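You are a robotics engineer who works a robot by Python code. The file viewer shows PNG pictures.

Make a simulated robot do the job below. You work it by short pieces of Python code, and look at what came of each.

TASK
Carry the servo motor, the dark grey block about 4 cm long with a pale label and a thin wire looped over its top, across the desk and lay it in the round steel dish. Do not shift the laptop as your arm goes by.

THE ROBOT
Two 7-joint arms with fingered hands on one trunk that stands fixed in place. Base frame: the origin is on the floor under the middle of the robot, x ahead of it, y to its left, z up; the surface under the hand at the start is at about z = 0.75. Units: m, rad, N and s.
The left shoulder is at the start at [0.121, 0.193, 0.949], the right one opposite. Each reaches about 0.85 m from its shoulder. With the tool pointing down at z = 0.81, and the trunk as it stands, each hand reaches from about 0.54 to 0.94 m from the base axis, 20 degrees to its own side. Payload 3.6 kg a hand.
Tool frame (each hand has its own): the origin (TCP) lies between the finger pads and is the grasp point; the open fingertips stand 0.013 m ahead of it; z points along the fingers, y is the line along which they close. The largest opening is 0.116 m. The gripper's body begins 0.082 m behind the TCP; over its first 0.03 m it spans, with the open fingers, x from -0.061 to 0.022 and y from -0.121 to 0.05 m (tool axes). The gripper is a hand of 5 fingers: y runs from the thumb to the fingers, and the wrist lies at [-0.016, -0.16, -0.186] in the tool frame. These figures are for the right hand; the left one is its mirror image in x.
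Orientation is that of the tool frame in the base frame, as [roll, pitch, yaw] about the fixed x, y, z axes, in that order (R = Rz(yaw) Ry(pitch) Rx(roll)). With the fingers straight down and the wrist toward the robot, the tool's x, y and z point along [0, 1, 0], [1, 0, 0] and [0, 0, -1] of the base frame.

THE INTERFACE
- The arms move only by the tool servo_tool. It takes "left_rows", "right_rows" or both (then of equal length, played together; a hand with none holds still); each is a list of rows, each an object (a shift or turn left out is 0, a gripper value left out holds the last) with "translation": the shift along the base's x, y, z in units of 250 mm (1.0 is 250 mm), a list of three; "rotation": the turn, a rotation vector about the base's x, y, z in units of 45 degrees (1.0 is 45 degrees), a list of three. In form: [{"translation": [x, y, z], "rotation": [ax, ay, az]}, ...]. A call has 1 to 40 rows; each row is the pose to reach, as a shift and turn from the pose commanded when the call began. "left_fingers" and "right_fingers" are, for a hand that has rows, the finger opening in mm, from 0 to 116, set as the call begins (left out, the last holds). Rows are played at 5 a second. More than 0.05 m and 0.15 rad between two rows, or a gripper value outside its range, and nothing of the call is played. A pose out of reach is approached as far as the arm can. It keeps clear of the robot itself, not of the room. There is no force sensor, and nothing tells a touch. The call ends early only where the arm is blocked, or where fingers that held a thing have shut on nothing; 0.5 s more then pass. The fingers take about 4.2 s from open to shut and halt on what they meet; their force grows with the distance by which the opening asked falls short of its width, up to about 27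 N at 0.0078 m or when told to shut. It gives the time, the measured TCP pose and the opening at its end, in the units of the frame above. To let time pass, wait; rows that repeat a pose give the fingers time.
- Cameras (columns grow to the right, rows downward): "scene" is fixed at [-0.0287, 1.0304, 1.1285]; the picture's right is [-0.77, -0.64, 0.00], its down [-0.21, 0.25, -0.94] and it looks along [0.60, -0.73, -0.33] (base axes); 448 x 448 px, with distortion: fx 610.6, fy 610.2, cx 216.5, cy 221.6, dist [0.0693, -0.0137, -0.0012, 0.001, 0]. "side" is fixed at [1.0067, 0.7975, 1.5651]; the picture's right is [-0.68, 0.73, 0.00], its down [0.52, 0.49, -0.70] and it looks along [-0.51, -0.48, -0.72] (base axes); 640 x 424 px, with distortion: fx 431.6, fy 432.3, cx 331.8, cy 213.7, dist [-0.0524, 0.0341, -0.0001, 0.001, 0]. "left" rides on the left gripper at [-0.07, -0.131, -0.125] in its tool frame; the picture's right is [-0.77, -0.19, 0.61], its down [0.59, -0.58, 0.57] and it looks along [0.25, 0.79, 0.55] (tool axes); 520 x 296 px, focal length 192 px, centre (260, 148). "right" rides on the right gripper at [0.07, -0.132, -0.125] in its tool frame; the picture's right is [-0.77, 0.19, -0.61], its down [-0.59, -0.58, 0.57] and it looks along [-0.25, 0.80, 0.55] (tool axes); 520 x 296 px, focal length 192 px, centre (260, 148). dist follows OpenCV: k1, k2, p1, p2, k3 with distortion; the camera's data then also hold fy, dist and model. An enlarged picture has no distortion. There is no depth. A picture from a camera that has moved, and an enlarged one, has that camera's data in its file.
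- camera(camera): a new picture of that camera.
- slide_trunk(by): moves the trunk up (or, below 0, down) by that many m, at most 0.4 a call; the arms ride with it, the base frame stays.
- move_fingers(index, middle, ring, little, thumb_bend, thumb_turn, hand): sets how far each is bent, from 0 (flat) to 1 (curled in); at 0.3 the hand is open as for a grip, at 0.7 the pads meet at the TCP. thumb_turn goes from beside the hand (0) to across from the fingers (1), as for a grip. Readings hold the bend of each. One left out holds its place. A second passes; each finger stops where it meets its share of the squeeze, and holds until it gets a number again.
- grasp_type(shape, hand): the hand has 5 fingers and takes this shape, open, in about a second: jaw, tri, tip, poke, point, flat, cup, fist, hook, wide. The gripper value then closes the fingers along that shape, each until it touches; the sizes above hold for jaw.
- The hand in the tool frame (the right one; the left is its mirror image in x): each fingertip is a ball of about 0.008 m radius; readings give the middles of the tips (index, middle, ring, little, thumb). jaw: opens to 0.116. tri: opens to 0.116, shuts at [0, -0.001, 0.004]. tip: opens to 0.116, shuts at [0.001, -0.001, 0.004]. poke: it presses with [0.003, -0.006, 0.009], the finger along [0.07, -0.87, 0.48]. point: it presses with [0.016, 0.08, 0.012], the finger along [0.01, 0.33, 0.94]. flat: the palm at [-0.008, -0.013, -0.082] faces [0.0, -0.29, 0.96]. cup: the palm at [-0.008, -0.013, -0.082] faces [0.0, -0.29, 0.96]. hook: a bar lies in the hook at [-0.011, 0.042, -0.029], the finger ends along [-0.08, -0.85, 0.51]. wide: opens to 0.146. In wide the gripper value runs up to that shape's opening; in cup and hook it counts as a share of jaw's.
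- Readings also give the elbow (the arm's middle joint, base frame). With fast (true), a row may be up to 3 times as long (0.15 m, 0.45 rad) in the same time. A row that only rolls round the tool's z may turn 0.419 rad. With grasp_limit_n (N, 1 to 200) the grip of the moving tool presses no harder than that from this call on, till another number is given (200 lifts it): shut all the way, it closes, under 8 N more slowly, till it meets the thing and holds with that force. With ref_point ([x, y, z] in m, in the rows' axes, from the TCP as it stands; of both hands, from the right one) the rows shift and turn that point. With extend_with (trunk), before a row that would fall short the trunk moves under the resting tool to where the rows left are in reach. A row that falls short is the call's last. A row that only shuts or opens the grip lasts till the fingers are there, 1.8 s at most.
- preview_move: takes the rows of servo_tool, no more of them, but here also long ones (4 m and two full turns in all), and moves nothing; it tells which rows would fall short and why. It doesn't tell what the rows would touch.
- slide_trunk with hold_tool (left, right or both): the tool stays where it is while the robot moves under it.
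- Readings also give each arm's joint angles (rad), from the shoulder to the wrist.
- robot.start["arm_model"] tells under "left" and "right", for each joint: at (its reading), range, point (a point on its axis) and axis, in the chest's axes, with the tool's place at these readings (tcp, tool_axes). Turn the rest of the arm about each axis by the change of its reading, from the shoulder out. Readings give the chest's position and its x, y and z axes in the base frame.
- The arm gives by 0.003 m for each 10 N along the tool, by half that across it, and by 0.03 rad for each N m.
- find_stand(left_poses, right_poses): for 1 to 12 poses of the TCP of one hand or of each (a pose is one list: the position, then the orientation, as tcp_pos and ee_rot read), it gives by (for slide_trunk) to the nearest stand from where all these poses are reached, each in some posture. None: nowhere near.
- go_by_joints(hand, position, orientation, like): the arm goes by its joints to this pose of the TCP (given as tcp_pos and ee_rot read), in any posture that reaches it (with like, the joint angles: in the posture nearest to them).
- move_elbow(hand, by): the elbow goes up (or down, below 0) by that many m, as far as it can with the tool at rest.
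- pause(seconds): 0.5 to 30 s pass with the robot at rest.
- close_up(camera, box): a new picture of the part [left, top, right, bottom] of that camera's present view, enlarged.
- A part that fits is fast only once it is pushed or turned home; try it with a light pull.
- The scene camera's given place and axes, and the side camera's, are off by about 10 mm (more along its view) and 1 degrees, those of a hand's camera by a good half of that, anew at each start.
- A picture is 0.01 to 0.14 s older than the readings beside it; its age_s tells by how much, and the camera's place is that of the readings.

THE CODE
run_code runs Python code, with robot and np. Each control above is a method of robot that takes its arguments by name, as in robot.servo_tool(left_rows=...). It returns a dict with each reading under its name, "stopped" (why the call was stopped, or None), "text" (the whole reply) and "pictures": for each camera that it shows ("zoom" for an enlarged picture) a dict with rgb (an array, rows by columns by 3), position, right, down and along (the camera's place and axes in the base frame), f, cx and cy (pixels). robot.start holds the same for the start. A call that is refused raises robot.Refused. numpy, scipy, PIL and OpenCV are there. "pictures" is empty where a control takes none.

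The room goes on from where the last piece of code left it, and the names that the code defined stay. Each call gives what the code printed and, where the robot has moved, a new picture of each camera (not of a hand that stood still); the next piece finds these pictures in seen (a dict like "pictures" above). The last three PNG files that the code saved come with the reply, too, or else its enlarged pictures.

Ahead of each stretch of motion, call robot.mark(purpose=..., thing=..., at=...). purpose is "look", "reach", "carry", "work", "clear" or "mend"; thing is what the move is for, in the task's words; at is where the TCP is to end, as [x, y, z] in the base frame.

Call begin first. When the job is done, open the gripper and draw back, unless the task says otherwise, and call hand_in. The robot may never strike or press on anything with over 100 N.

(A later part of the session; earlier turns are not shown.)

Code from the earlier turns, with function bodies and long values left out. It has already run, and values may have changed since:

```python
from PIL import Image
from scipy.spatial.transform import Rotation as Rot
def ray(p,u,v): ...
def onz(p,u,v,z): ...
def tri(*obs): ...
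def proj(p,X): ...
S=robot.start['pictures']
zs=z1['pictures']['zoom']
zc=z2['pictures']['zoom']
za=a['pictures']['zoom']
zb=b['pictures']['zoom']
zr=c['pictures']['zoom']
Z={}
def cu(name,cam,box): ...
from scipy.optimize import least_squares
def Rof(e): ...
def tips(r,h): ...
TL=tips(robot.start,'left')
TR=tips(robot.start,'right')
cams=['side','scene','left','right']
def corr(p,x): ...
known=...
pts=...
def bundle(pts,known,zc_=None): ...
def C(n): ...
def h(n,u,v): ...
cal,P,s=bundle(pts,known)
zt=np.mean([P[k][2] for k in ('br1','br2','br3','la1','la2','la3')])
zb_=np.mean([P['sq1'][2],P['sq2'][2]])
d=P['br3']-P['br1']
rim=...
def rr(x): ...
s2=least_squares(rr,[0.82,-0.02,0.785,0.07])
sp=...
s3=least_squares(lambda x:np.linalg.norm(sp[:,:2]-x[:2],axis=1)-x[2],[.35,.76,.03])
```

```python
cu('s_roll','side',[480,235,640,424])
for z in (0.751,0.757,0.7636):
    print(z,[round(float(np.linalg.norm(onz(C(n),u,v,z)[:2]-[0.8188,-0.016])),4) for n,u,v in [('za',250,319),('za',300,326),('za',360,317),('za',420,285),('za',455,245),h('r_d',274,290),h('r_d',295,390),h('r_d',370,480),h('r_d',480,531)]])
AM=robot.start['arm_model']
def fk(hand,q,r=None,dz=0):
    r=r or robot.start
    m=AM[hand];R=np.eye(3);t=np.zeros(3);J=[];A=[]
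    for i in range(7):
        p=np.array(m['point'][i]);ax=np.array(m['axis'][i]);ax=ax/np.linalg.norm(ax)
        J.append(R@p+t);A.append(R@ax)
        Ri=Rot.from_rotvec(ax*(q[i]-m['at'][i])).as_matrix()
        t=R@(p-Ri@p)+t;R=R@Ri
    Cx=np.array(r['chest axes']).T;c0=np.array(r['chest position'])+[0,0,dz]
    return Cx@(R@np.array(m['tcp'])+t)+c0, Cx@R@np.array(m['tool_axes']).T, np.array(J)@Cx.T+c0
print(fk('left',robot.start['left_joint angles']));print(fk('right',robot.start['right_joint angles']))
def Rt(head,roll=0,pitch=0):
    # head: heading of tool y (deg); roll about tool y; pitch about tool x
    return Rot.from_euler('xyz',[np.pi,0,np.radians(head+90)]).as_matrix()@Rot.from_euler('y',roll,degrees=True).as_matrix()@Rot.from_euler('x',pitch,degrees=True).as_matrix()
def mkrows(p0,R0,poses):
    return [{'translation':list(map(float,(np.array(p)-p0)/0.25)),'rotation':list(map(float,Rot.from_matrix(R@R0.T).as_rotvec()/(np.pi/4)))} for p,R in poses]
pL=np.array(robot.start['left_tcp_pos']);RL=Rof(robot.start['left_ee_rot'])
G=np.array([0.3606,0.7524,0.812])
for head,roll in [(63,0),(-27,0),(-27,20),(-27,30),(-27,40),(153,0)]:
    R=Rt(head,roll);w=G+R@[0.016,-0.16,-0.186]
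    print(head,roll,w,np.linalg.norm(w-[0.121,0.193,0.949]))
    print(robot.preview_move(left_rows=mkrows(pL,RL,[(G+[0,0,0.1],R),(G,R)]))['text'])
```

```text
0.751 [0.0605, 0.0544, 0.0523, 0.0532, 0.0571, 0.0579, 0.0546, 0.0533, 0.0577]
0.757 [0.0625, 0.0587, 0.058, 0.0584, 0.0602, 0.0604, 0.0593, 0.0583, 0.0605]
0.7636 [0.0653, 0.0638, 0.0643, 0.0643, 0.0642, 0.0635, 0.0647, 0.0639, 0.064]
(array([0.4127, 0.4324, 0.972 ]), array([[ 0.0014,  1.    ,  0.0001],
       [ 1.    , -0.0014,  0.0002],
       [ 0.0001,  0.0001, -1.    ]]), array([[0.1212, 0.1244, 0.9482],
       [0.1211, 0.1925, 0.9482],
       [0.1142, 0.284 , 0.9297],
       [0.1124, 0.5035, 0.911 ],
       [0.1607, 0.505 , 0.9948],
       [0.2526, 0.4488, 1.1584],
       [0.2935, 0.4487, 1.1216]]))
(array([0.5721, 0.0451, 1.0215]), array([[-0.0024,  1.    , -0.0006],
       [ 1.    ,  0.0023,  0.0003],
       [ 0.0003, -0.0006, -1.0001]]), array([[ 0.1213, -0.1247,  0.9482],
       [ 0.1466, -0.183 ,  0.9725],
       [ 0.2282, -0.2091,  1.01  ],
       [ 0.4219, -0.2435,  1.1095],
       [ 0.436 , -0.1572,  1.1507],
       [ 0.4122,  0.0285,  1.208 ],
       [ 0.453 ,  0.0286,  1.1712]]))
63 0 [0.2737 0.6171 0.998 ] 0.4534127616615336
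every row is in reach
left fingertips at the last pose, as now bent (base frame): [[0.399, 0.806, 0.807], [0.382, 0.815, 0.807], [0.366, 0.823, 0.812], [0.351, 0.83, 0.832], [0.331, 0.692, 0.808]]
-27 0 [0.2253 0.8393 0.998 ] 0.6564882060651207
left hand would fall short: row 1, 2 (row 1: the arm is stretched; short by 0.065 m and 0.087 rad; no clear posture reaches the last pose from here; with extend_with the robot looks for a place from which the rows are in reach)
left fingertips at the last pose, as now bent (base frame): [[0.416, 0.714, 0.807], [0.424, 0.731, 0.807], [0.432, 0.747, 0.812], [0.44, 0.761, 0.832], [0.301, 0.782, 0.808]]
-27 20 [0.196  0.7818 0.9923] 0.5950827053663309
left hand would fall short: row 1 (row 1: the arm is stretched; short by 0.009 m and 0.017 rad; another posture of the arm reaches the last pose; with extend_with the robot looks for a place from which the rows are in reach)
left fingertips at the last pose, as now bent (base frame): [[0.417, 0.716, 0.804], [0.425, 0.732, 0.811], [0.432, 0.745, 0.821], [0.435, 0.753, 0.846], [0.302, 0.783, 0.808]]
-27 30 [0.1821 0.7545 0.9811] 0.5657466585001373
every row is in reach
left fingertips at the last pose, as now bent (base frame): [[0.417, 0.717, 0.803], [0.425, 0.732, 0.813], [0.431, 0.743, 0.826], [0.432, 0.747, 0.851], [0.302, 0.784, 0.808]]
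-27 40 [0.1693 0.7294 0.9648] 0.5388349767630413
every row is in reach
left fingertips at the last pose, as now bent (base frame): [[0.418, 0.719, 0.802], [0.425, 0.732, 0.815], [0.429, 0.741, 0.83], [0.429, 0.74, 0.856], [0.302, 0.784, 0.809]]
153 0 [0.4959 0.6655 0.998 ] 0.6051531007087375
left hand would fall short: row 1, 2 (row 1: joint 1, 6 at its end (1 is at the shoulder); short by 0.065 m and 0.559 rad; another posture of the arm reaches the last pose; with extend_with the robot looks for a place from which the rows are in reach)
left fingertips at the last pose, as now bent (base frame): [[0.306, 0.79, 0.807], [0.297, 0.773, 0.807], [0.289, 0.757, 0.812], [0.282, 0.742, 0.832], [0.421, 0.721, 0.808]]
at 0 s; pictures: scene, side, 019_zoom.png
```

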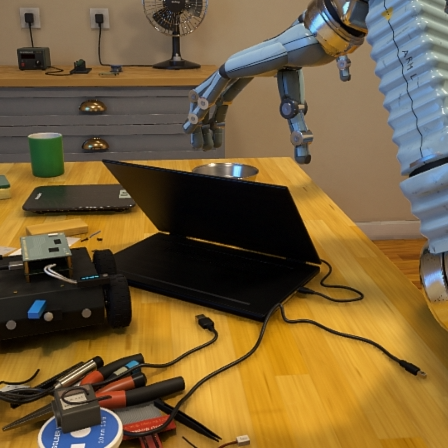

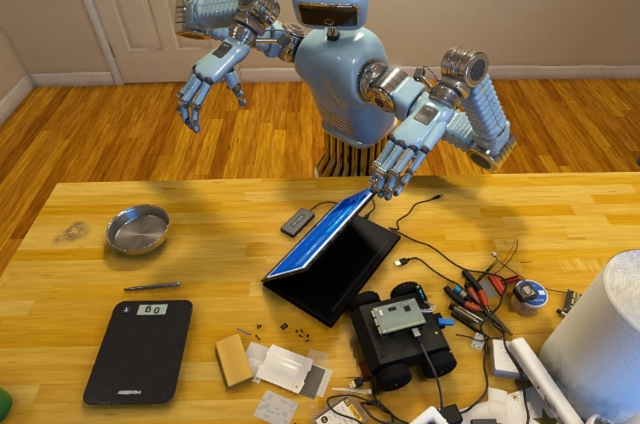

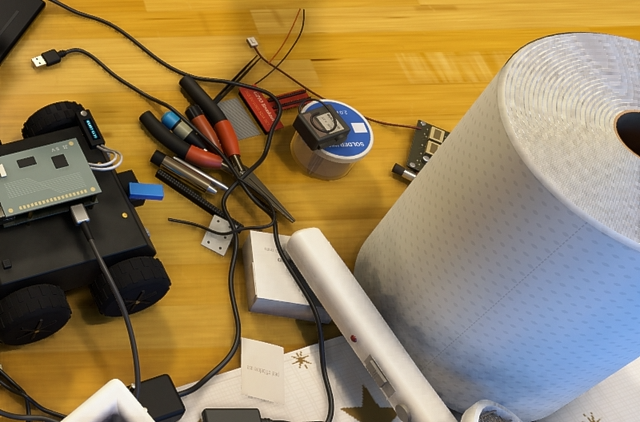

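```python
cu('r_d2','right',[210,165,250,195]);cu('l_d','left',[365,0,455,50]);cu('s_d','side',[105,230,165,265])
top=[(499,75),(515,48),(560,33),(620,35),(497,105),(510,150),(550,200),(600,235),(638,250)]
bot=[(356,265),(357,295),(372,330),(455,410)]
def rr(x):
    return [np.linalg.norm(onz(C('s_roll'),u,v,x[2])[:2]-x[:2])-x[3] for u,v in top]+[np.linalg.norm(onz(C('s_roll'),u,v,0.751)[:2]-x[:2])-x[3] for u,v in bot[:2]]
s4=least_squares(rr,[0.4,0.93,1.0,0.09]);print(s4.x,s4.fun)
```

```text
[0.4029 0.9295 1.0216 0.0943] [-0.0013  0.0005 -0.0008  0.0011 -0.0015  0.0013  0.0026  0.0009 -0.0028
  0.0002 -0.0002]
at 0 s; pictures: 027_zoom.png, 028_zoom.png, 029_zoom.png
```

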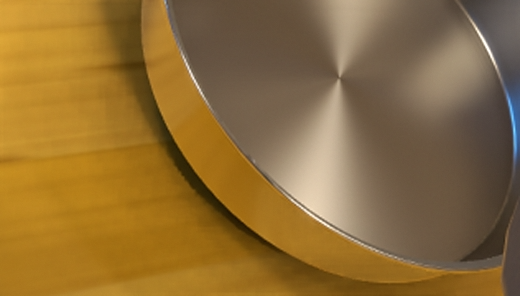

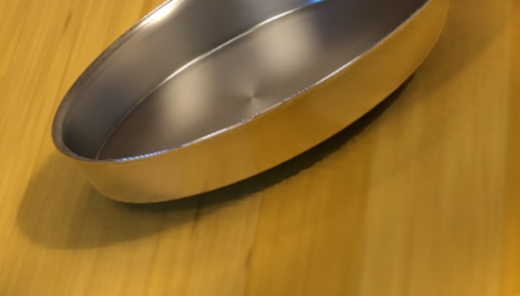

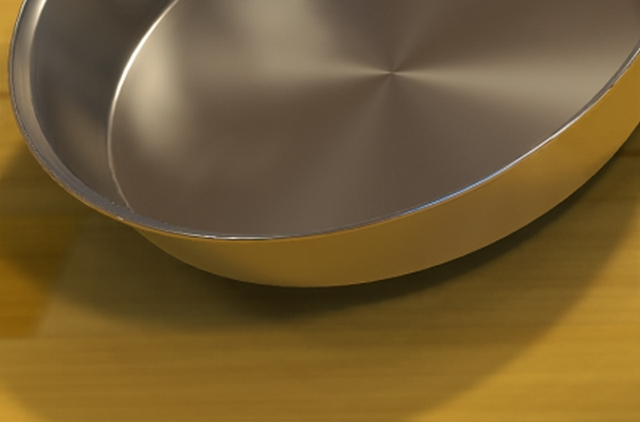

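```python
print(tri((C('l_d'),252,98),(C('s_d'),392,72),(C('r_d2'),339,77)))
cu('l_cl','left',[80,200,260,296]);cu('s_cl','side',[400,310,610,424])
R=Rt(-23,20)
def pose(p,R): return list(map(float,p))+list(map(float,Rot.from_matrix(R).as_euler('xyz')))
D=np.array([0.819,-0.016,0.778])
for dz in (0,0.2,0.3,0.4,0.6):
    print(dz,robot.find_stand(left_poses=[pose(D+[0,0,dz],Rt(-30,20))])['text'])
for head,roll in [(-27,20),(-25,20),(-23,20),(-23,18),(-22,16)]:
    R=Rt(head,roll);w=G+R@[0.016,-0.16,-0.186]
    print(head,roll,w,np.linalg.norm(w-[0.121,0.193,0.949]))
    r=robot.preview_move(left_rows=mkrows(pL,RL,[(G-0.06*R[:,2],R),(G,R)]));print(r['text'])
print(r.keys())
for n in ['l_cl','s_cl']:
    im=Image.fromarray(Z[n]['rgb']);im.resize((im.width*2,im.height*2),Image.LANCZOS).save(n+'.png')
```

```text
(array([ 0.819 , -0.0164,  0.7638]), [0.0003, 0.0001, 0.0003])
0 by: 0.0
0.2 by: None
0.3 by: None
0.4 by: None
0.6 by: None
-27 20 [0.196  0.7818 0.9923] 0.5950827053663309
every row is in reach
left fingertips at the last pose, as now bent (base frame): [[0.417, 0.716, 0.804], [0.425, 0.732, 0.811], [0.432, 0.745, 0.821], [0.435, 0.753, 0.846], [0.302, 0.783, 0.808]]
-25 20 [0.1951 0.776  0.9923] 0.5892648406194652
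every row is in reach
left fingertips at the last pose, as now bent (base frame): [[0.418, 0.718, 0.804], [0.425, 0.734, 0.811], [0.432, 0.748, 0.821], [0.435, 0.755, 0.846], [0.301, 0.781, 0.808]]
-23 20 [0.1943 0.7702 0.9923] 0.5834442314032251
every row is in reach
left fingertips at the last pose, as now bent (base frame): [[0.419, 0.72, 0.804], [0.426, 0.736, 0.811], [0.432, 0.75, 0.821], [0.435, 0.758, 0.846], [0.3, 0.779, 0.808]]
-23 18 [0.1968 0.776  0.9938] 0.5896314703857369
every row is in reach
left fingertips at the last pose, as now bent (base frame): [[0.419, 0.72, 0.804], [0.426, 0.736, 0.81], [0.432, 0.751, 0.821], [0.436, 0.759, 0.845], [0.3, 0.779, 0.808]]
-22 16 [0.1988 0.7791 0.9952] 0.5930070460593373
every row is in reach
left fingertips at the last pose, as now bent (base frame): [[0.419, 0.72, 0.805], [0.426, 0.737, 0.81], [0.432, 0.752, 0.82], [0.436, 0.761, 0.843], [0.299, 0.778, 0.808]]
dict_keys(['stopped', 'text', 'every row is in reach', 'left fingertips at the last pose, as now bent (base frame)', 'pictures'])
at 0 s; pictures: scene, side, l_cl.png, s_cl.png
```

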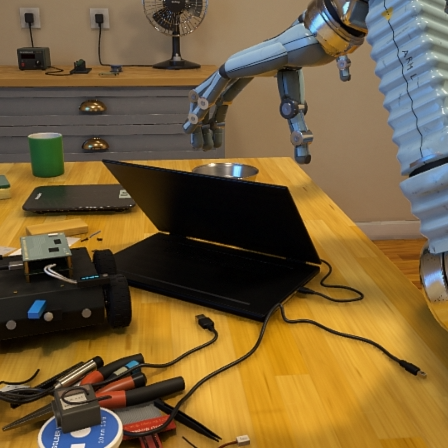

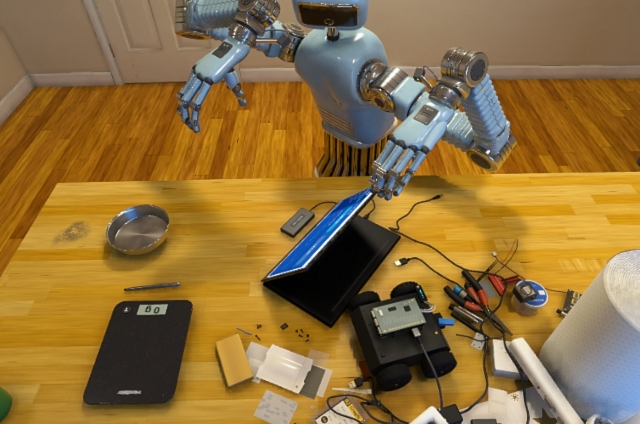

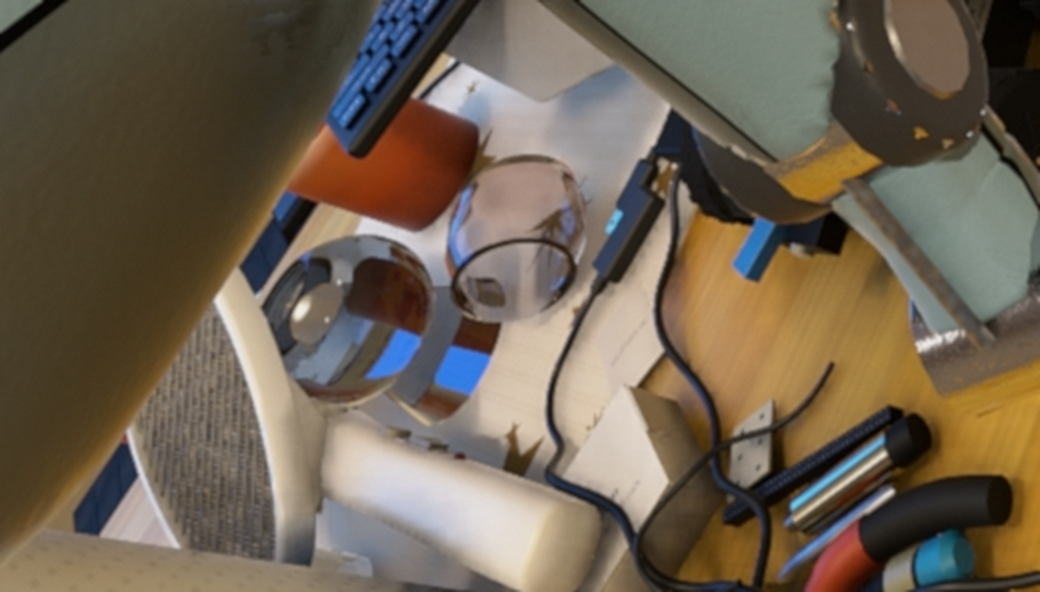

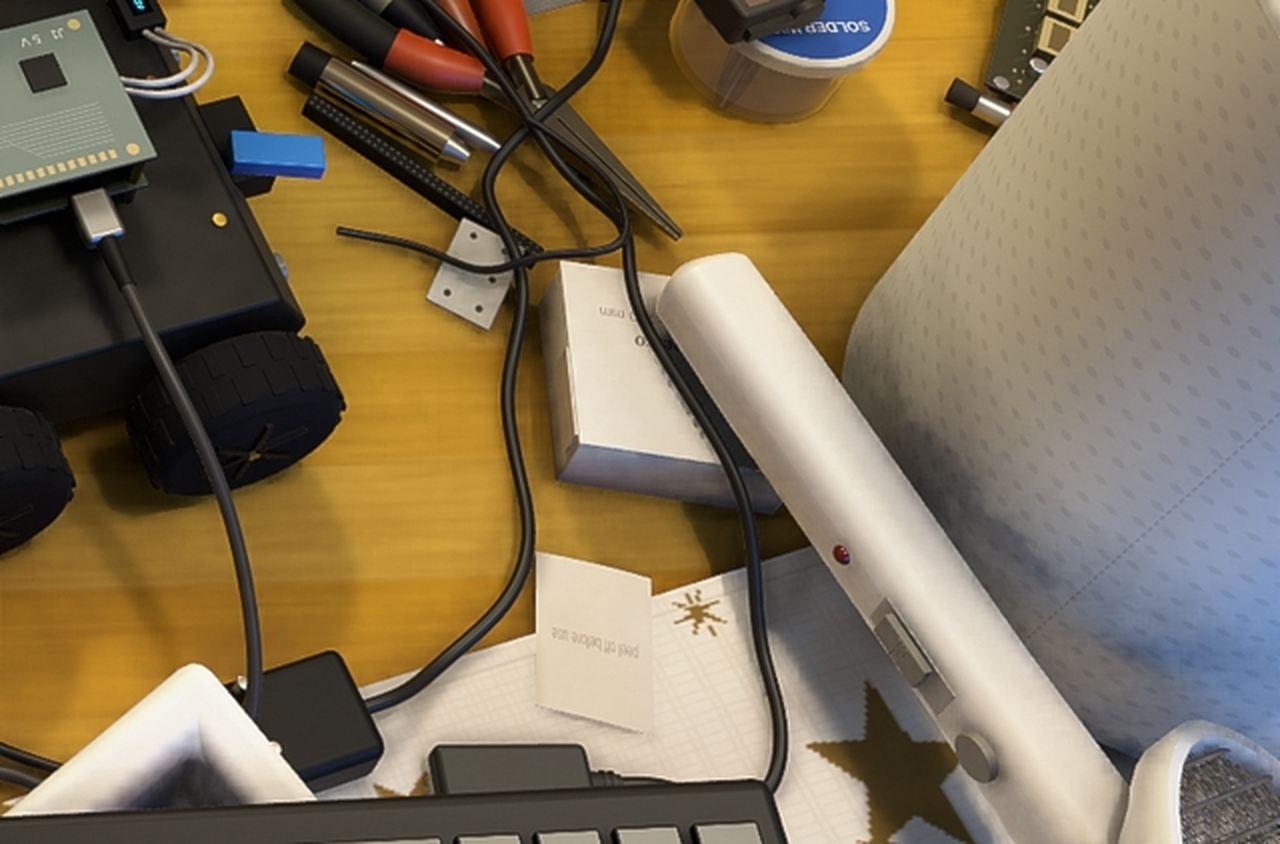

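```python
def T(*o): return tri(*[(C(n),u,v) for n,u,v in o])
print('keyboard',T(h('s_cl',770,785),h('l_cl',355,155)))
print('bar end',T(h('s_cl',705,262),h('l_cl',548,545)))
print('red dot',T(h('s_cl',841,554),h('l_cl',459,456)))
print('blue',T(h('s_cl',322,137),h('l_cl',755,281)))
print('rover board',tri((C('side'),425,322),(C('scene'),23,260)),tri((C('side'),414,298),(C('scene'),71,254)))
R=Rt(0,0)
for zw in (0.85,0.95,1.05,1.15,1.25,1.35,1.5):
    out=[]
    for xw in (0.56,0.6,0.62,0.64,0.66,0.68,0.70,0.72,0.76):
        p=np.array([xw,0.25,zw])-R@[0.016,-0.16,-0.186]
        out.append((xw,robot.find_stand(left_poses=[pose(p,R)])['by']))
    print(zw,out)
```

```text
keyboard (array([0.6495, 0.866 , 0.888 ]), [0.0027, 0.0027])
bar end (array([0.4731, 0.7881, 0.8064]), [0.0022, 0.0022])
red dot (array([0.5318, 0.8608, 0.8066]), [0.0019, 0.0019])
blue (array([0.5201, 0.6756, 0.8094]), [0.0021, 0.0021])
rover board (array([0.5863, 0.6489, 0.8493]), [0.0005, 0.0005]) (array([0.5578, 0.6028, 0.8496]), [0.0001, 0.0001])
0.85 [(0.56, 0.0), (0.6, -0.1), (0.62, -0.1), (0.64, -0.1), (0.66, -0.1), (0.68, -0.1), (0.7, -0.1), (0.72, -0.1), (0.76, None)]
0.95 [(0.56, 0.0), (0.6, 0.0), (0.62, -0.1), (0.64, -0.1), (0.66, -0.1), (0.68, -0.1), (0.7, -0.1), (0.72, -0.1), (0.76, None)]
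1.05 [(0.56, 0.0), (0.6, -0.1), (0.62, -0.1), (0.64, -0.1), (0.66, -0.1), (0.68, -0.1), (0.7, None), (0.72, None), (0.76, None)]
1.15 [(0.56, 0.0), (0.6, 0.0), (0.62, 0.0), (0.64, 0.0), (0.66, None), (0.68, None), (0.7, None), (0.72, None), (0.76, None)]
1.25 [(0.56, 0.1), (0.6, 0.1), (0.62, None), (0.64, None), (0.66, None), (0.68, None), (0.7, None), (0.72, None), (0.76, None)]
1.35 [(0.56, 0.3), (0.6, None), (0.62, None), (0.64, None), (0.66, None), (0.68, None), (0.7, None), (0.72, None), (0.76, None)]
1.5 [(0.56, 0.5), (0.6, None), (0.62, None), (0.64, None), (0.66, None), (0.68, None), (0.7, None), (0.72, None), (0.76, None)]
at 0 s; pictures: scene, side
```

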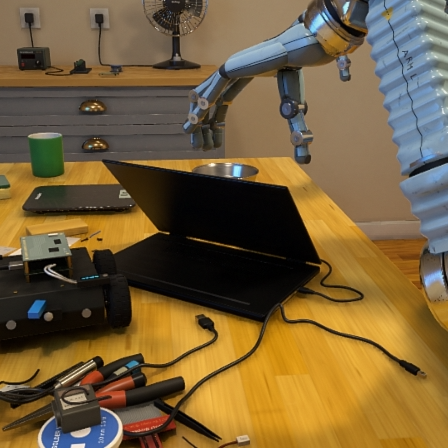

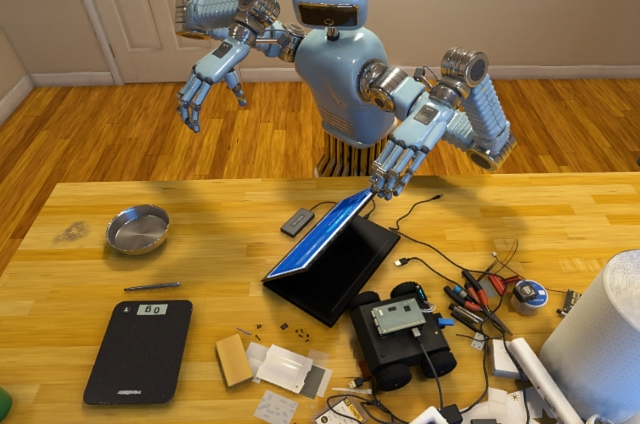

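```python
from math import comb
def bez(ctrl,t):
    n=len(ctrl)-1;return sum(comb(n,i)*(1-t)**(n-i)*t**i*np.array(c,float) for i,c in enumerate(ctrl))
def ease(n,ramp=0.3):
    t=(np.arange(n)+.5)/n;v=np.sin(np.pi/2*np.minimum(1,np.minimum(t,1-t)/ramp));return np.cumsum(v)/v.sum()
def path(ctrl,R0,R1,n):
    ts=np.linspace(0,1,400);Q=np.array([bez(ctrl,t) for t in ts]);L=np.r_[0,np.cumsum(np.linalg.norm(np.diff(Q,axis=0),axis=1))]
    rv=Rot.from_matrix(R1@R0.T).as_rotvec()
    return [(bez(ctrl,np.interp(s*L[-1],L,ts)),Rot.from_rotvec(rv*s).as_matrix()@R0) for s in ease(n)]
SV=np.array([0.3606,0.7524]);u_=np.array([np.cos(np.radians(-26.9)),np.sin(np.radians(-26.9)),0]);v_=np.array([-u_[1],u_[0],0])
RG=Rt(-24,20,-2)
tp=np.array([[-0.009,0.026,0.005],[0.01,0.026,0.004],[0.028,0.02,0],[0.044,0.02,-0.018],[0,-0.027,0.0035]])
print((tp@RG.T)@np.array([u_,v_,[0,0,1]]).T)
G=np.r_[SV,0.8125]-0.003*v_
PG=G-0.06*RG[:,2]
print(G,PG,np.linalg.norm(G+RG@[0.016,-0.16,-0.186]-[0.121,0.193,0.949]))
pR=np.array(robot.start['right_tcp_pos']);RR=Rof(robot.start['right_ee_rot'])
pl=path([pL,pL+[-0.02,0.14,0.01],PG-0.09*RG[:,2],PG],RL,RG,14)
pR1=np.array([0.56,-0.25,1.01])
pr=path([pR,pR1],RR,RR,14)
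print(np.array([p for p,_ in pl]))
print(robot.preview_move(left_rows=mkrows(pL,RL,pl+[(G,RG)]),right_rows=mkrows(pR,RR,pr+pr[-1:]))['text'])
RD=Rt(-30,20,-2);D=np.array([0.819,-0.0164,0.7792])
ctrl=[G,G+[0.0,-0.04,0.2],[0.52,0.62,1.12],[0.72,0.35,1.15],[0.78,0.02,1.10],D+[0,0,0.22],D]
pc=path(ctrl,RG,RD,36)
SH=np.array([0.121,0.1925,0.948])
lapc=np.array([P['lapnear'],P['lapfar'],P['hingefar'],P['hingenear']])
LP=np.array([(1-a)*((1-b)*lapc[0]+b*lapc[1])+a*((1-b)*lapc[3]+b*lapc[2]) for a in np.linspace(0,1,12) for b in np.linspace(0,1,20)])
def segd(a,b,X=LP):
    t=np.clip((X-a)@(b-a)/((b-a)@(b-a)),0,1);return np.linalg.norm(X-a-t[:,None]*(b-a),axis=1).min()
def elb(w,sw):
    d=np.linalg.norm(w-SH);n=(w-SH)/d;l1,l2=0.3133,0.2896
    a=(l1**2-l2**2+d*d)/(2*d);r=np.sqrt(max(0,l1**2-a*a));o=np.cross([0,0,1],n);o/=np.linalg.norm(o);dn=np.cross(o,n)
    return SH+a*n+r*(np.cos(sw)*dn+np.sin(sw)*o)
def report(pc):
  for p,R in pc:
    w=p+R@[0.016,-0.16,-0.186]
    print(p,'d %.3f'%np.linalg.norm(w-SH),'hand %.3f'%segd(p,w),['%.3f'%min(segd(SH,elb(w,np.radians(s))),segd(elb(w,np.radians(s)),w)) for s in (0,30,60,90,120)])
report(pc)
print(robot.preview_move(left_rows=mkrows(pL,RL,pl[1::2]+[(G,RG)]+pc[1::2]),right_rows=mkrows(pR,RR,pr[1::2]+pr[-1:]*19))['text'])
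```

```text
[[ 0.0265 -0.0057 -0.0069]
 [ 0.0256  0.0118  0.0005]
 [ 0.0186  0.0271  0.0102]
 [ 0.0176  0.0359  0.0326]
 [-0.0269  0.0002 -0.0042]]
[0.3592 0.7497 0.8125] [0.349  0.7318 0.8688] 0.5869359144552249
[[0.4119 0.4394 0.973 ]
 [0.4092 0.4558 0.9739]
 [0.4046 0.4806 0.9745]
 [0.3982 0.5103 0.974 ]
 [0.3908 0.5407 0.972 ]
 [0.3829 0.5709 0.9684]
 [0.3746 0.6006 0.9627]
 [0.3663 0.6298 0.9547]
 [0.3583 0.658  0.9436]
 [0.3516 0.6847 0.9287]
 [0.3473 0.7076 0.9094]
 [0.3466 0.7228 0.8893]
 [0.3481 0.7299 0.8743]
 [0.349  0.7318 0.8688]]
every row is in reach
left fingertips at the last pose, as now bent (base frame): [[0.417, 0.715, 0.807], [0.424, 0.732, 0.813], [0.43, 0.746, 0.824], [0.433, 0.753, 0.848], [0.299, 0.778, 0.806]]
right fingertips at the last pose, as now bent (base frame): [[0.626, -0.242, 1.006], [0.626, -0.261, 1.006], [0.626, -0.279, 1.011], [0.626, -0.295, 1.031], [0.493, -0.251, 1.007]]
[0.3593 0.7491 0.8156] d 0.587 hand 0.368 ['0.242', '0.267', '0.283', '0.290', '0.289']
[0.3595 0.7472 0.8247] d 0.586 hand 0.364 ['0.242', '0.267', '0.284', '0.292', '0.291']
[0.3605 0.7437 0.8395] d 0.585 hand 0.356 ['0.242', '0.268', '0.286', '0.294', '0.293']
[0.3632 0.7384 0.8596] d 0.583 hand 0.347 ['0.240', '0.268', '0.287', '0.296', '0.296']
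[0.3686 0.7306 0.884 ] d 0.580 hand 0.335 ['0.238', '0.268', '0.288', '0.298', '0.299']
[0.3777 0.7196 0.9114] d 0.577 hand 0.321 ['0.234', '0.266', '0.289', '0.300', '0.302']
[0.3912 0.7048 0.9399] d 0.573 hand 0.305 ['0.228', '0.263', '0.288', '0.301', '0.304']
[0.409  0.6858 0.9678] d 0.568 hand 0.287 ['0.219', '0.258', '0.287', '0.302', '0.307']
[0.4303 0.6627 0.9936] d 0.563 hand 0.268 ['0.207', '0.251', '0.284', '0.302', '0.308']
[0.4539 0.6361 1.0163] d 0.556 hand 0.247 ['0.193', '0.242', '0.280', '0.301', '0.310']
[0.4787 0.6068 1.0357] d 0.549 hand 0.227 ['0.176', '0.231', '0.274', '0.299', '0.311']
[0.5037 0.5756 1.0516] d 0.542 hand 0.208 ['0.157', '0.217', '0.266', '0.296', '0.311']
[0.5284 0.5429 1.0645] d 0.535 hand 0.192 ['0.136', '0.201', '0.256', '0.292', '0.310']
[0.5527 0.5089 1.0748] d 0.530 hand 0.179 ['0.115', '0.183', '0.244', '0.286', '0.308']
[0.5764 0.4739 1.0827] d 0.525 hand 0.172 ['0.096', '0.163', '0.229', '0.278', '0.305']
[0.5994 0.4379 1.0883] d 0.522 hand 0.171 ['0.083', '0.142', '0.213', '0.268', '0.301']
[0.6216 0.4013 1.0919] d 0.519 hand 0.177 ['0.080', '0.122', '0.195', '0.256', '0.295']
[0.6431 0.364  1.0934] d 0.519 hand 0.189 ['0.090', '0.106', '0.177', '0.243', '0.289']
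[0.6637 0.3262 1.0928] d 0.520 hand 0.207 ['0.109', '0.097', '0.161', '0.230', '0.281']
[0.6835 0.2881 1.0902] d 0.522 hand 0.229 ['0.132', '0.100', '0.147', '0.217', '0.272']
[0.7024 0.2498 1.0852] d 0.526 hand 0.254 ['0.153', '0.112', '0.139', '0.205', '0.264']
[0.7205 0.2115 1.0778] d 0.530 hand 0.279 ['0.171', '0.130', '0.139', '0.197', '0.256']
[0.7377 0.1734 1.0675] d 0.536 hand 0.302 ['0.187', '0.150', '0.146', '0.192', '0.249']
[0.7539 0.136  1.0538] d 0.543 hand 0.323 ['0.200', '0.166', '0.157', '0.192', '0.245']
[0.769  0.0999 1.036 ] d 0.550 hand 0.339 ['0.211', '0.179', '0.171', '0.195', '0.242']
[0.7827 0.0662 1.0132] d 0.556 hand 0.351 ['0.218', '0.189', '0.182', '0.201', '0.242']
[0.7945 0.0371 0.9849] d 0.560 hand 0.357 ['0.221', '0.194', '0.187', '0.205', '0.241']
[0.8037 0.0148 0.9524] d 0.562 hand 0.358 ['0.220', '0.192', '0.187', '0.204', '0.239']
[ 0.8102 -0.0001  0.9179] d 0.562 hand 0.356 ['0.213', '0.185', '0.180', '0.199', '0.234']
[ 0.8144 -0.0088  0.8844] d 0.561 hand 0.350 ['0.204', '0.175', '0.171', '0.191', '0.228']
[ 0.8168 -0.0133  0.854 ] d 0.559 hand 0.342 ['0.194', '0.164', '0.160', '0.182', '0.221']
[ 0.8181 -0.0153  0.8279] d 0.558 hand 0.334 ['0.185', '0.152', '0.150', '0.174', '0.214']
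[ 0.8187 -0.0161  0.8069] d 0.557 hand 0.328 ['0.179', '0.143', '0.142', '0.167', '0.208']
[ 0.8189 -0.0163  0.7916] d 0.556 hand 0.322 ['0.175', '0.136', '0.136', '0.162', '0.204']
[ 0.819  -0.0164  0.7823] d 0.556 hand 0.319 ['0.172', '0.133', '0.132', '0.159', '0.202']
[ 0.819  -0.0164  0.7792] d 0.556 hand 0.318 ['0.171', '0.131', '0.131', '0.158', '0.201']
left hand would fall short: row 20, 21, 22, 23, 24, 25, 26 (row 20: joint 2 at its end (1 is at the shoulder); short by 0.076 m and 0.0 rad; another posture of the arm reaches the last pose; with extend_with the robot looks for a place from which the rows are in reach)
left fingertips at the last pose, as now bent (base frame): [[0.873, -0.057, 0.774], [0.882, -0.041, 0.78], [0.889, -0.028, 0.791], [0.893, -0.02, 0.815], [0.762, 0.018, 0.773]]
right fingertips at the last pose, as now bent (base frame): [[0.626, -0.242, 1.006], [0.626, -0.261, 1.006], [0.626, -0.279, 1.011], [0.626, -0.295, 1.031], [0.493, -0.251, 1.007]]
at 0 s; pictures: scene, side
```

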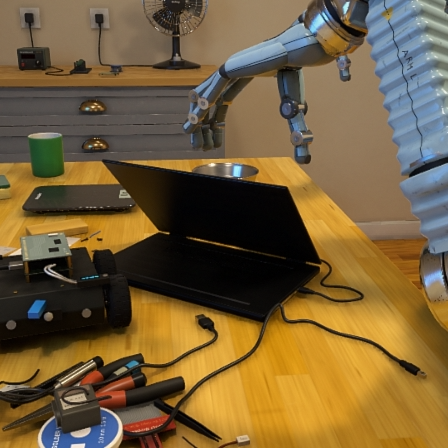

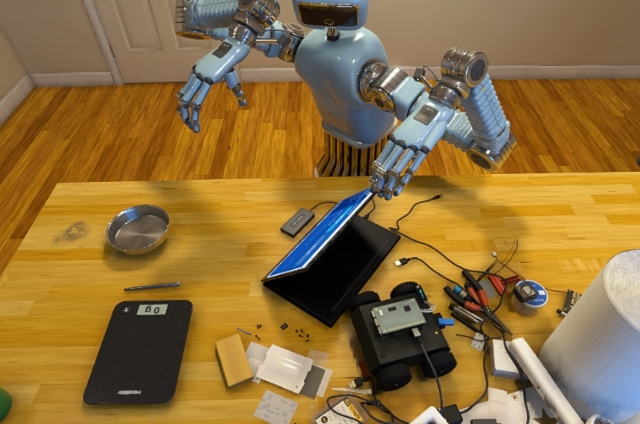

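```python
rng=np.array(AM['left']['range'])
def ik(p,R,sw,q0):
    w=p+R@[0.016,-0.16,-0.186];e=elb(w,np.radians(sw))
    def f(q):
        t,Rq,J=fk('left',q)
        return np.r_[t-p,0.2*Rot.from_matrix(Rq@R.T).as_rotvec(),0.2*(J[3]-e)]
    s=least_squares(f,q0);return s.x,np.abs(s.fun).max()
q0=np.array(robot.start['left_joint angles'])
w0=pL+RL@[0.016,-0.16,-0.186]
print([(s,elb(w0,np.radians(s))) for s in (30,45,60,75)])
for sw in (20,50,80,110):
    q=q0.copy();print('sw',sw)
    for p,R in pl[3::5]+[(G,RG)]+pc[5::5]:
        q,e=ik(p,R,sw,q);print(p,np.round(q,2),round(e,4),'LIM' if np.any(q<rng[:,0]+.05) or np.any(q>rng[:,1]-.05) else '')
```

```text
[(30, array([0.1426, 0.5006, 0.8955])), (45, array([0.0877, 0.5033, 0.9266])), (60, array([0.0399, 0.4945, 0.9672])), (75, array([0.0027, 0.4749, 1.0144]))]
sw 20
[0.3982 0.5103 0.974 ] [ 0.24  1.29  1.38  1.84  1.47 -1.98 -0.11] 0.0001 LIM
[0.3583 0.658  0.9436] [ 0.04  1.34  1.55  1.24  1.43 -1.89 -0.92] 0.0001 
[0.349  0.7318 0.8688] [ 0.07  1.38  1.5   0.8   1.37 -1.81 -1.49] 0.0001 
[0.3592 0.7497 0.8125] [ 0.15  1.36  1.41  0.65  1.33 -1.72 -1.65] 0.0 
[0.3777 0.7196 0.9114] [ 0.14  1.47  1.43  0.78  1.38 -1.81 -1.42] 0.0001 
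[0.4787 0.6068 1.0357] [ 0.67  1.6   0.94  1.07  1.41 -1.84 -0.93] 0.0004 
[0.5994 0.4379 1.0883] [ 1.49  1.36  0.22  1.35  1.2  -1.88 -0.51] 0.0022 
[0.7024 0.2498 1.0852] [ 1.76  0.86  0.03  1.39  0.77 -1.9  -0.32] 0.0042 
[0.7827 0.0662 1.0132] [ 1.8   0.39 -0.02  1.22  0.36 -1.69 -0.26] 0.0056 
[ 0.8168 -0.0133  0.854 ] [ 1.56  0.18 -0.1   1.17  0.18 -1.39 -0.2 ] 0.0041 
[ 0.819  -0.0164  0.7792] [ 1.42  0.16 -0.14  1.17  0.15 -1.25 -0.19] 0.004 
sw 50
[0.3982 0.5103 0.974 ] [-0.43  1.33  1.61  1.83  1.73 -1.55 -0.13] 0.0002 
[0.3583 0.658  0.9436] [-0.47  1.34  1.58  1.24  1.81 -1.58 -0.94] 0.0002 
[0.349  0.7318 0.8688] [-0.29  1.4   1.37  0.8   1.81 -1.6  -1.5 ] 0.0001 
[0.3592 0.7497 0.8125] [-0.13  1.4   1.19  0.64  1.78 -1.56 -1.65] 0.0 
[0.3777 0.7196 0.9114] [-0.28  1.5   1.38  0.78  1.81 -1.61 -1.42] 0.0 
[0.4787 0.6068 1.0357] [-0.15  1.71  1.33  1.04  1.79 -1.58 -0.95] 0.0001 
[0.5994 0.4379 1.0883] [ 1.46  1.66 -0.16  1.35  1.6  -1.56 -0.45] 0.0015 
[0.7024 0.2498 1.0852] [ 1.84  1.17 -0.42  1.4   1.19 -1.62 -0.13] 0.0035 
[0.7827 0.0662 1.0132] [ 1.86  0.66 -0.47  1.22  0.78 -1.53 -0.01] 0.0053 
[ 0.8168 -0.0133  0.854 ] [ 1.64  0.44 -0.53  1.17  0.53 -1.28  0.08] 0.0044 
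[ 0.819  -0.0164  0.7792] [ 1.51  0.41 -0.57  1.18  0.46 -1.17  0.1 ] 0.0035 
sw 80
[0.3982 0.5103 0.974 ] [-1.1   1.26  1.82  1.84  2.02 -1.14 -0.26] 0.0012 
[0.3583 0.658  0.9436] [-0.99  1.34  1.6   1.24  2.22 -1.3  -1.08] 0.0007 
[0.349  0.7318 0.8688] [-0.67  1.46  1.25  0.79  2.26 -1.42 -1.59] 0.0003 
[0.3592 0.7497 0.8125] [-0.41  1.48  0.97  0.63  2.26 -1.41 -1.72] 0.0 
[0.3777 0.7196 0.9114] [-0.74  1.55  1.35  0.76  2.26 -1.43 -1.51] 0.0003 
[0.4787 0.6068 1.0357] [-1.25  1.69  2.    1.05  2.17 -1.34 -1.05] 0.0006 LIM
[0.5994 0.4379 1.0883] [-0.1   2.04  1.01  1.24  1.97 -1.26 -0.54] 0.0 
[0.7024 0.2498 1.0852] [-0.94  2.48  2.05  1.2   1.51 -1.29 -0.15] 0.0008 
[0.7827 0.0662 1.0132] [-1.05  2.99  2.17  0.96  1.15 -1.22  0.02] 0.0015 LIM
[ 0.8168 -0.0133  0.854 ] [-1.28  3.22  2.14  0.89  0.9  -0.98  0.17] 0.0024 LIM
[ 0.819  -0.0164  0.7792] [-1.4   3.25  2.1   0.9   0.81 -0.87  0.23] 0.0028 LIM
sw 110
[0.3982 0.5103 0.974 ] [-1.67  1.14  1.93  1.85  2.48 -0.8  -0.58] 0.0023 LIM
[0.3583 0.658  0.9436] [-1.52  1.33  1.62  1.24  2.72 -1.1  -1.35] 0.0015 LIM
[0.349  0.7318 0.8688] [-1.1   1.53  1.16  0.77  2.77 -1.29 -1.77] 0.0007 LIM
[0.3592 0.7497 0.8125] [-0.71  1.58  0.74  0.61  2.79 -1.31 -1.87] 0.0001 
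[0.3777 0.7196 0.9114] [-1.26  1.59  1.37  0.75  2.75 -1.31 -1.68] 0.0007 LIM
[0.4787 0.6068 1.0357] [-1.95  1.54  2.25  1.08  2.65 -1.15 -1.27] 0.0016 LIM
[0.5994 0.4379 1.0883] [-2.59  1.56  3.14  1.35  2.33 -0.98 -0.69] 0.0027 LIM
[0.7024 0.2498 1.0852] [-3.5   1.4   4.27  1.41  1.89 -0.97 -0.11] 0.0042 LIM
[0.7827 0.0662 1.0132] [-3.92  0.95  4.71  1.24  1.5  -0.99  0.25] 0.0056 LIM
[ 0.8168 -0.0133  0.854 ] [-4.2   0.71  4.75  1.19  1.15 -0.85  0.52] 0.0051 LIM
[ 0.819  -0.0164  0.7792] [-4.32  0.67  4.73  1.19  0.99 -0.77  0.63] 0.005 LIM
at 0 s; pictures: none, as the robot has not moved
```

```python
def jac(q):
    t,R,J=fk('left',q);M=np.zeros((6,7))
    for i in range(7):
        d=q.copy();d[i]+=1e-5;t2,R2,_=fk('left',d)
        M[:3,i]=(t2-t)/1e-5;M[3:,i]=Rot.from_matrix(R2@R.T).as_rotvec()/1e-5
    return t,R,J,M
def sim(q,poses):
    q=np.array(q,float);out=[]
    for p,R in poses:
        for it in range(8):
            t,Rq,J,M=jac(q);e=np.r_[p-t,Rot.from_matrix(R@Rq.T).as_rotvec()]
            q=q+(0.5 if it<4 else 1)*M.T@np.linalg.solve(M@M.T+1e-5*np.eye(6),e)
        t,Rq,J=fk('left',q);out.append((q.copy(),J[3],min(segd(SH,J[3]),segd(J[3],J[5])),np.linalg.norm(J[5]-SH)))
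    return out
o=sim(q0,pl+[(G,RG)]);qG=o[-1][0];print(o[-1])
cands={
'A':([G,G+[0.0,-0.02,0.10],[0.50,0.68,0.90],[0.70,0.52,1.05],[0.76,0.25,1.15],[0.79,0.02,1.05],D+[0,0,0.2],D],-30),
'B':([G,G+[0.0,-0.02,0.10],[0.48,0.66,0.90],[0.66,0.50,1.05],[0.72,0.25,1.2],[0.78,0.02,1.05],D+[0,0,0.2],D],-30),
'C':([G,G+[0.0,-0.02,0.10],[0.52,0.70,0.90],[0.72,0.56,1.0],[0.78,0.25,1.10],[0.80,0.02,1.0],D+[0,0,0.18],D],-30),
}
for k,(ct,hd) in cands.items():
    pc=path(ct,RG,Rt(hd,20,-2),30);o=sim(qG,pc);print(k)
    for (p,R),(q,e,c_,d) in list(zip(pc,o))[1::2]: print(p,np.round(q,2),np.round(e,3),'clr %.3f d %.3f hand %.3f'%(c_,d,segd(p,p+[0,0,.1])))
    print(robot.preview_move(left_rows=mkrows(pL,RL,pl[1::2]+[(G,RG)]+pc),right_rows=mkrows(pR,RR,pr[1::2]+pr[-1:]*31))['text'].split('\n')[0])
```

```text
(array([ 0.0633,  1.3661,  1.3401,  0.6474,  1.467 , -1.6732, -1.6405]), array([0.124 , 0.5035, 0.9099]), np.float64(0.26564794056434893), np.float64(0.5876256096559438))
A
[0.3611 0.7457 0.8288] [ 0.05  1.38  1.36  0.68  1.47 -1.69 -1.6 ] [0.123 0.504 0.915] clr 0.266 d 0.586 hand 0.349
[0.385  0.7274 0.8663] [ 0.08  1.4   1.34  0.79  1.48 -1.7  -1.46] [0.13  0.505 0.921] clr 0.262 d 0.576 hand 0.328
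[0.4375 0.6896 0.9035] [ 0.17  1.43  1.2   0.96  1.51 -1.66 -1.26] [0.147 0.504 0.923] clr 0.250 d 0.560 hand 0.283
[0.5007 0.6342 0.94  ] [ 0.29  1.48  0.99  1.12  1.57 -1.58 -1.03] [0.169 0.503 0.936] clr 0.234 d 0.541 hand 0.220
[0.562  0.5666 0.9748] [ 0.43  1.59  0.7   1.23  1.66 -1.44 -0.81] [0.189 0.499 0.968] clr 0.217 d 0.527 hand 0.154
[0.6167 0.4912 1.0051] [ 0.78  1.81  0.08  1.32  1.88 -1.19 -0.64] [0.2   0.486 1.033] clr 0.219 d 0.519 hand 0.106
[0.6647 0.4094 1.0291] [ 1.45  1.59 -0.35  1.39  1.57 -1.34 -0.4 ] [0.273 0.467 1.02 ] clr 0.165 d 0.518 hand 0.115
[0.7063 0.3222 1.0444] [ 1.69  1.37 -0.48  1.39  1.36 -1.42 -0.24] [0.337 0.428 1.023] clr 0.119 d 0.523 hand 0.175
[0.7419 0.2311 1.0474] [ 1.84  1.16 -0.59  1.36  1.21 -1.44 -0.1 ] [0.387 0.377 1.03 ] clr 0.111 d 0.534 hand 0.248
[0.7718 0.1393 1.0322] [ 1.92  0.95 -0.69  1.29  1.09 -1.41  0.01] [0.423 0.32  1.032] clr 0.137 d 0.548 hand 0.310
[0.7957 0.0555 0.9894] [ 1.93  0.77 -0.78  1.21  0.97 -1.34  0.12] [0.446 0.266 1.018] clr 0.165 d 0.559 hand 0.346
[0.8113 0.0028 0.9172] [ 1.85  0.64 -0.85  1.18  0.86 -1.23  0.21] [0.456 0.236 0.983] clr 0.164 d 0.562 hand 0.354
[ 0.8175 -0.0137  0.8448] [ 1.75  0.6  -0.9   1.19  0.77 -1.13  0.28] [0.457 0.231 0.944] clr 0.146 d 0.558 hand 0.348
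[ 0.8189 -0.0163  0.7961] [ 1.67  0.58 -0.92  1.2   0.71 -1.06  0.32] [0.454 0.232 0.918] clr 0.128 d 0.556 hand 0.344
[ 0.819  -0.0164  0.7792] [ 1.65  0.57 -0.93  1.19  0.68 -1.04  0.33] [0.453 0.232 0.909] clr 0.122 d 0.556 hand 0.343
every row is in reach
B
[0.3608 0.7455 0.8288] [ 0.05  1.38  1.36  0.68  1.47 -1.69 -1.6 ] [0.123 0.504 0.914] clr 0.266 d 0.585 hand 0.349
[0.3818 0.7243 0.8667] [ 0.06  1.39  1.35  0.83  1.49 -1.71 -1.44] [0.126 0.504 0.916] clr 0.265 d 0.573 hand 0.325
[0.4289 0.6813 0.9054] [ 0.14  1.39  1.25  1.04  1.51 -1.68 -1.22] [0.139 0.504 0.915] clr 0.256 d 0.550 hand 0.276
[0.4863 0.6217 0.9449] [ 0.23  1.45  1.08  1.22  1.56 -1.61 -0.97] [0.158 0.503 0.927] clr 0.242 d 0.527 hand 0.210
[0.5428 0.5516 0.9831] [ 0.33  1.57  0.85  1.34  1.64 -1.48 -0.74] [0.177 0.501 0.961] clr 0.224 d 0.509 hand 0.146
[0.5943 0.4754 1.0168] [ 0.43  1.8   0.51  1.4   1.82 -1.25 -0.56] [0.187 0.489 1.027] clr 0.226 d 0.501 hand 0.110
[0.6411 0.3936 1.0435] [ 0.2   2.21  0.37  1.39  2.22 -0.91 -0.52] [0.196 0.436 1.131] clr 0.262 d 0.501 hand 0.132
[0.6838 0.3069 1.0598] [-0.02  2.46  0.49  1.32  2.38 -0.79 -0.44] [0.234 0.378 1.174] clr 0.275 d 0.509 hand 0.194
[0.7225 0.2171 1.0611] [-0.17  2.7   0.57  1.22  2.46 -0.72 -0.34] [0.274 0.315 1.192] clr 0.280 d 0.523 hand 0.264
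[0.7575 0.1281 1.0409] [-0.3   2.92  0.62  1.1   2.51 -0.67 -0.24] [0.313 0.25  1.188] clr 0.286 d 0.540 hand 0.320
[0.7876 0.0499 0.9917] [-0.44  3.13  0.64  0.97  2.53 -0.6  -0.14] [0.348 0.19  1.161] clr 0.290 d 0.554 hand 0.350
[0.8082 0.002  0.9172] [-0.57  3.28  0.61  0.9   2.52 -0.48 -0.05] [0.373 0.15  1.123] clr 0.286 d 0.559 hand 0.354
[ 0.8169 -0.0137  0.8448] [-0.68  3.37  0.54  0.9   2.51 -0.34  0.03] [0.388 0.131 1.09 ] clr 0.280 d 0.558 hand 0.348
[ 0.8189 -0.0163  0.7962] [-0.74  3.42  0.48  0.9   2.5  -0.24  0.09] [0.395 0.122 1.067] clr 0.275 d 0.556 hand 0.344
[ 0.819  -0.0164  0.7792] [-0.77  3.44  0.46  0.9   2.5  -0.21  0.11] [0.398 0.119 1.059] clr 0.273 d 0.556 hand 0.343
left hand would fall short: row 27, 28, 29, 30, 31, 32, 33, 34, 35, 36, 37, 38 (row 27: joint 2 at its end (1 is at the shoulder); short by 0.03 m and 0.0 rad; another posture of the arm reaches the last pose; with extend_with the robot looks for a place from which the rows are in reach)
C
[0.3612 0.7461 0.8284] [ 0.05  1.38  1.36  0.67  1.47 -1.69 -1.6 ] [0.124 0.504 0.915] clr 0.266 d 0.586 hand 0.350
[0.3871 0.7312 0.8644] [ 0.09  1.42  1.32  0.75  1.48 -1.69 -1.49] [0.133 0.505 0.925] clr 0.260 d 0.580 hand 0.331
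[0.4437 0.6993 0.8969] [ 0.22  1.45  1.15  0.88  1.51 -1.65 -1.31] [0.155 0.504 0.93 ] clr 0.244 d 0.569 hand 0.291
[0.5112 0.6488 0.9263] [ 0.36  1.49  0.91  1.02  1.57 -1.55 -1.11] [0.179 0.501 0.939] clr 0.226 d 0.554 hand 0.232
[0.5754 0.584  0.953 ] [ 0.54  1.55  0.59  1.15  1.62 -1.42 -0.89] [0.203 0.497 0.958] clr 0.204 d 0.540 hand 0.162
[0.6311 0.51   0.9759] [ 0.87  1.61  0.17  1.27  1.64 -1.31 -0.68] [0.231 0.488 0.984] clr 0.179 d 0.528 hand 0.096
[0.6785 0.4292 0.9938] [ 1.27  1.5  -0.15  1.35  1.48 -1.35 -0.47] [0.284 0.467 0.987] clr 0.137 d 0.522 hand 0.077
[0.7182 0.3432 1.0052] [ 1.51  1.33 -0.32  1.39  1.3  -1.4  -0.3 ] [0.339 0.432 0.989] clr 0.093 d 0.521 hand 0.135
[0.751  0.2537 1.008 ] [ 1.67  1.14 -0.45  1.39  1.15 -1.42 -0.16] [0.386 0.387 0.994] clr 0.075 d 0.527 hand 0.208
[0.7776 0.1627 0.9986] [ 1.77  0.95 -0.56  1.34  1.02 -1.41 -0.04] [0.422 0.332 0.996] clr 0.103 d 0.538 hand 0.272
[0.7985 0.0748 0.9695] [ 1.82  0.76 -0.66  1.26  0.9  -1.36  0.07] [0.447 0.276 0.99 ] clr 0.142 d 0.551 hand 0.320
[0.8122 0.0098 0.9115] [ 1.79  0.62 -0.74  1.19  0.79 -1.27  0.16] [0.457 0.235 0.964] clr 0.155 d 0.560 hand 0.346
[ 0.8178 -0.0129  0.8431] [ 1.7   0.56 -0.79  1.19  0.7  -1.17  0.22] [0.456 0.225 0.928] clr 0.140 d 0.558 hand 0.347
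[ 0.8189 -0.0162  0.7957] [ 1.62  0.54 -0.82  1.19  0.64 -1.1   0.26] [0.452 0.225 0.903] clr 0.122 d 0.556 hand 0.343
[ 0.819  -0.0164  0.7792] [ 1.6   0.53 -0.83  1.19  0.62 -1.08  0.27] [0.451 0.226 0.894] clr 0.116 d 0.556 hand 0.343
every row is in reach
at 0 s; pictures: scene, side
```

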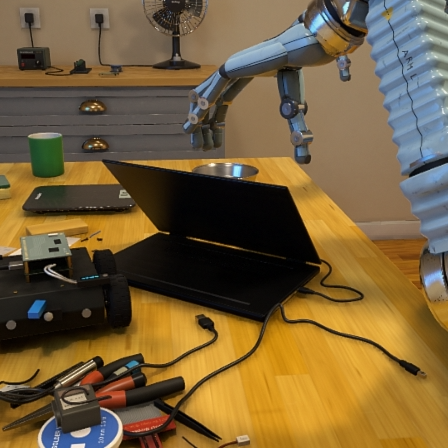

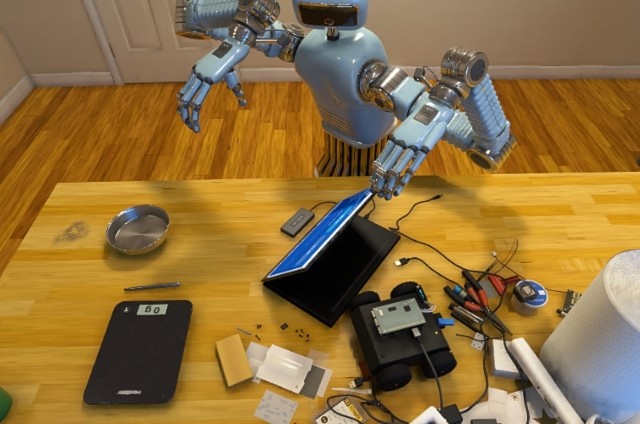

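```python
robot.mark(purpose='reach',thing='servo motor',at=list(map(float,G)))
r1=robot.servo_tool(left_rows=mkrows(pL,RL,pl),right_rows=mkrows(pR,RR,pr),left_fingers=64)
print(r1['text']);print(PG,Rot.from_matrix(RG).as_euler('xyz'))
cu('s_p','side',[480,240,586,320]);cu('c_p','scene',[0,280,168,448]);
Z['l_p0']=robot.camera(camera='left')['pictures']['left'];Z['l_p0']['cam']='left'
uv=proj(Z['l_p0'],np.r_[SV,0.83])[0];print(uv)
cu('l_p','left',[int(uv[0]-70),min(216,int(uv[1]-40)),int(uv[0]+70),min(296,int(uv[1]+40))])
T1=tips(r1,'left')
for n in ('s_p','c_p','l_p'): print(n,proj(C(n),T1),proj(C(n),np.array([P[k] for k in ('br1','br2','br3','la1','la2','la3','sq1','sq2')])))
```

```text
clock: 3.2
left_tcp_pos: [0.3492, 0.7315, 0.8687]
left_ee_rot: [3.107, -0.345, 1.156]
left_gripper_width: 0.0642
left_shape: jaw
left_bend: [0.48, 0.48, 0.48, 0.48, 0.48, 1.0]
left_fingertips: [[-0.0092, 0.0398, 0.0047], [0.0096, 0.0398, 0.0043], [0.0273, 0.0408, -0.0006], [0.044, 0.0427, -0.0152], [-0.0002, -0.0413, 0.0045]]
left_joint angles: [-0.094, 1.382, 1.442, 0.808, 1.566, -1.712, -1.473]
left_elbow: [0.1031, 0.5034, 0.9241]
right_tcp_pos: [0.5616, -0.2509, 1.0105]
right_ee_rot: [-3.141, 0.0, 1.574]
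right_gripper_width: 0.116
right_shape: jaw
right_bend: [0.3, 0.3, 0.3, 0.3, 0.3, 0.98]
right_fingertips: [[0.0092, 0.0656, 0.0052], [-0.0094, 0.0661, 0.0055], [-0.0284, 0.0666, -0.0006], [-0.0448, 0.0666, -0.02], [-0.0001, -0.0672, 0.0033]]
right_joint angles: [1.963, 1.768, -0.895, 2.091, -1.607, 1.431, -2.272]
right_elbow: [0.2316, -0.466, 1.0742]
left joints allow a turn about the tool's z of: [0.175, -3.665]
right joints allow a turn about the tool's z of: [1.92, -0.349]
trunk travel left (down, up): [-0.148, 0.614]
chest position: [0.1029, 0.0, 0.9545]
chest axes: [[0.9395, -0.0001, -0.3426], [0.0001, 1.0, -0.0002], [0.3426, 0.0002, 0.9395]]
[0.349  0.7318 0.8688] [ 3.1067 -0.3491  1.1519]
[276.5188 207.4369]
s_p [[190.6718 162.6209]
 [226.3742 186.9264]
 [260.3843 201.479 ]
 [294.8189 194.0001]
 [374.3535 114.6807]] [[231.6324 246.4793]
 [248.6143 240.8855]
 [272.6332 298.7087]
 [264.1318 250.4443]
 [329.6767 279.0482]
 [296.1036 290.7917]
 [345.7487 265.4725]
 [355.3869 288.153 ]]
c_p [[256.6942 109.1888]
 [202.9783 102.1393]
 [153.7196  81.2043]
 [113.4082  30.887 ]
 [304.095  232.845 ]] [[234.3462 279.4062]
 [239.6934 292.6049]
 [153.8542 297.5245]
 [223.3732 301.7709]
 [169.5327 344.8946]
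 [159.9347 316.4989]
 [227.3801 434.5548]
 [190.7573 436.7701]]
l_p [[200.3744 -36.1786]
 [152.8862  -2.0224]
 [ 99.8074  19.6982]
 [ 27.3161  22.2934]
 [237.7983 220.1184]] [[309.1639  97.891 ]
 [315.9616 118.7775]
 [262.4981 145.2682]
 [306.976  138.094 ]
 [281.4611 220.5792]
 [269.8163 174.4618]
 [377.9933 292.4629]
 [351.4319 297.8431]]
at 3 s; pictures: scene, right, left, side, 115_zoom.png, 116_zoom.png, 118_zoom.png
```

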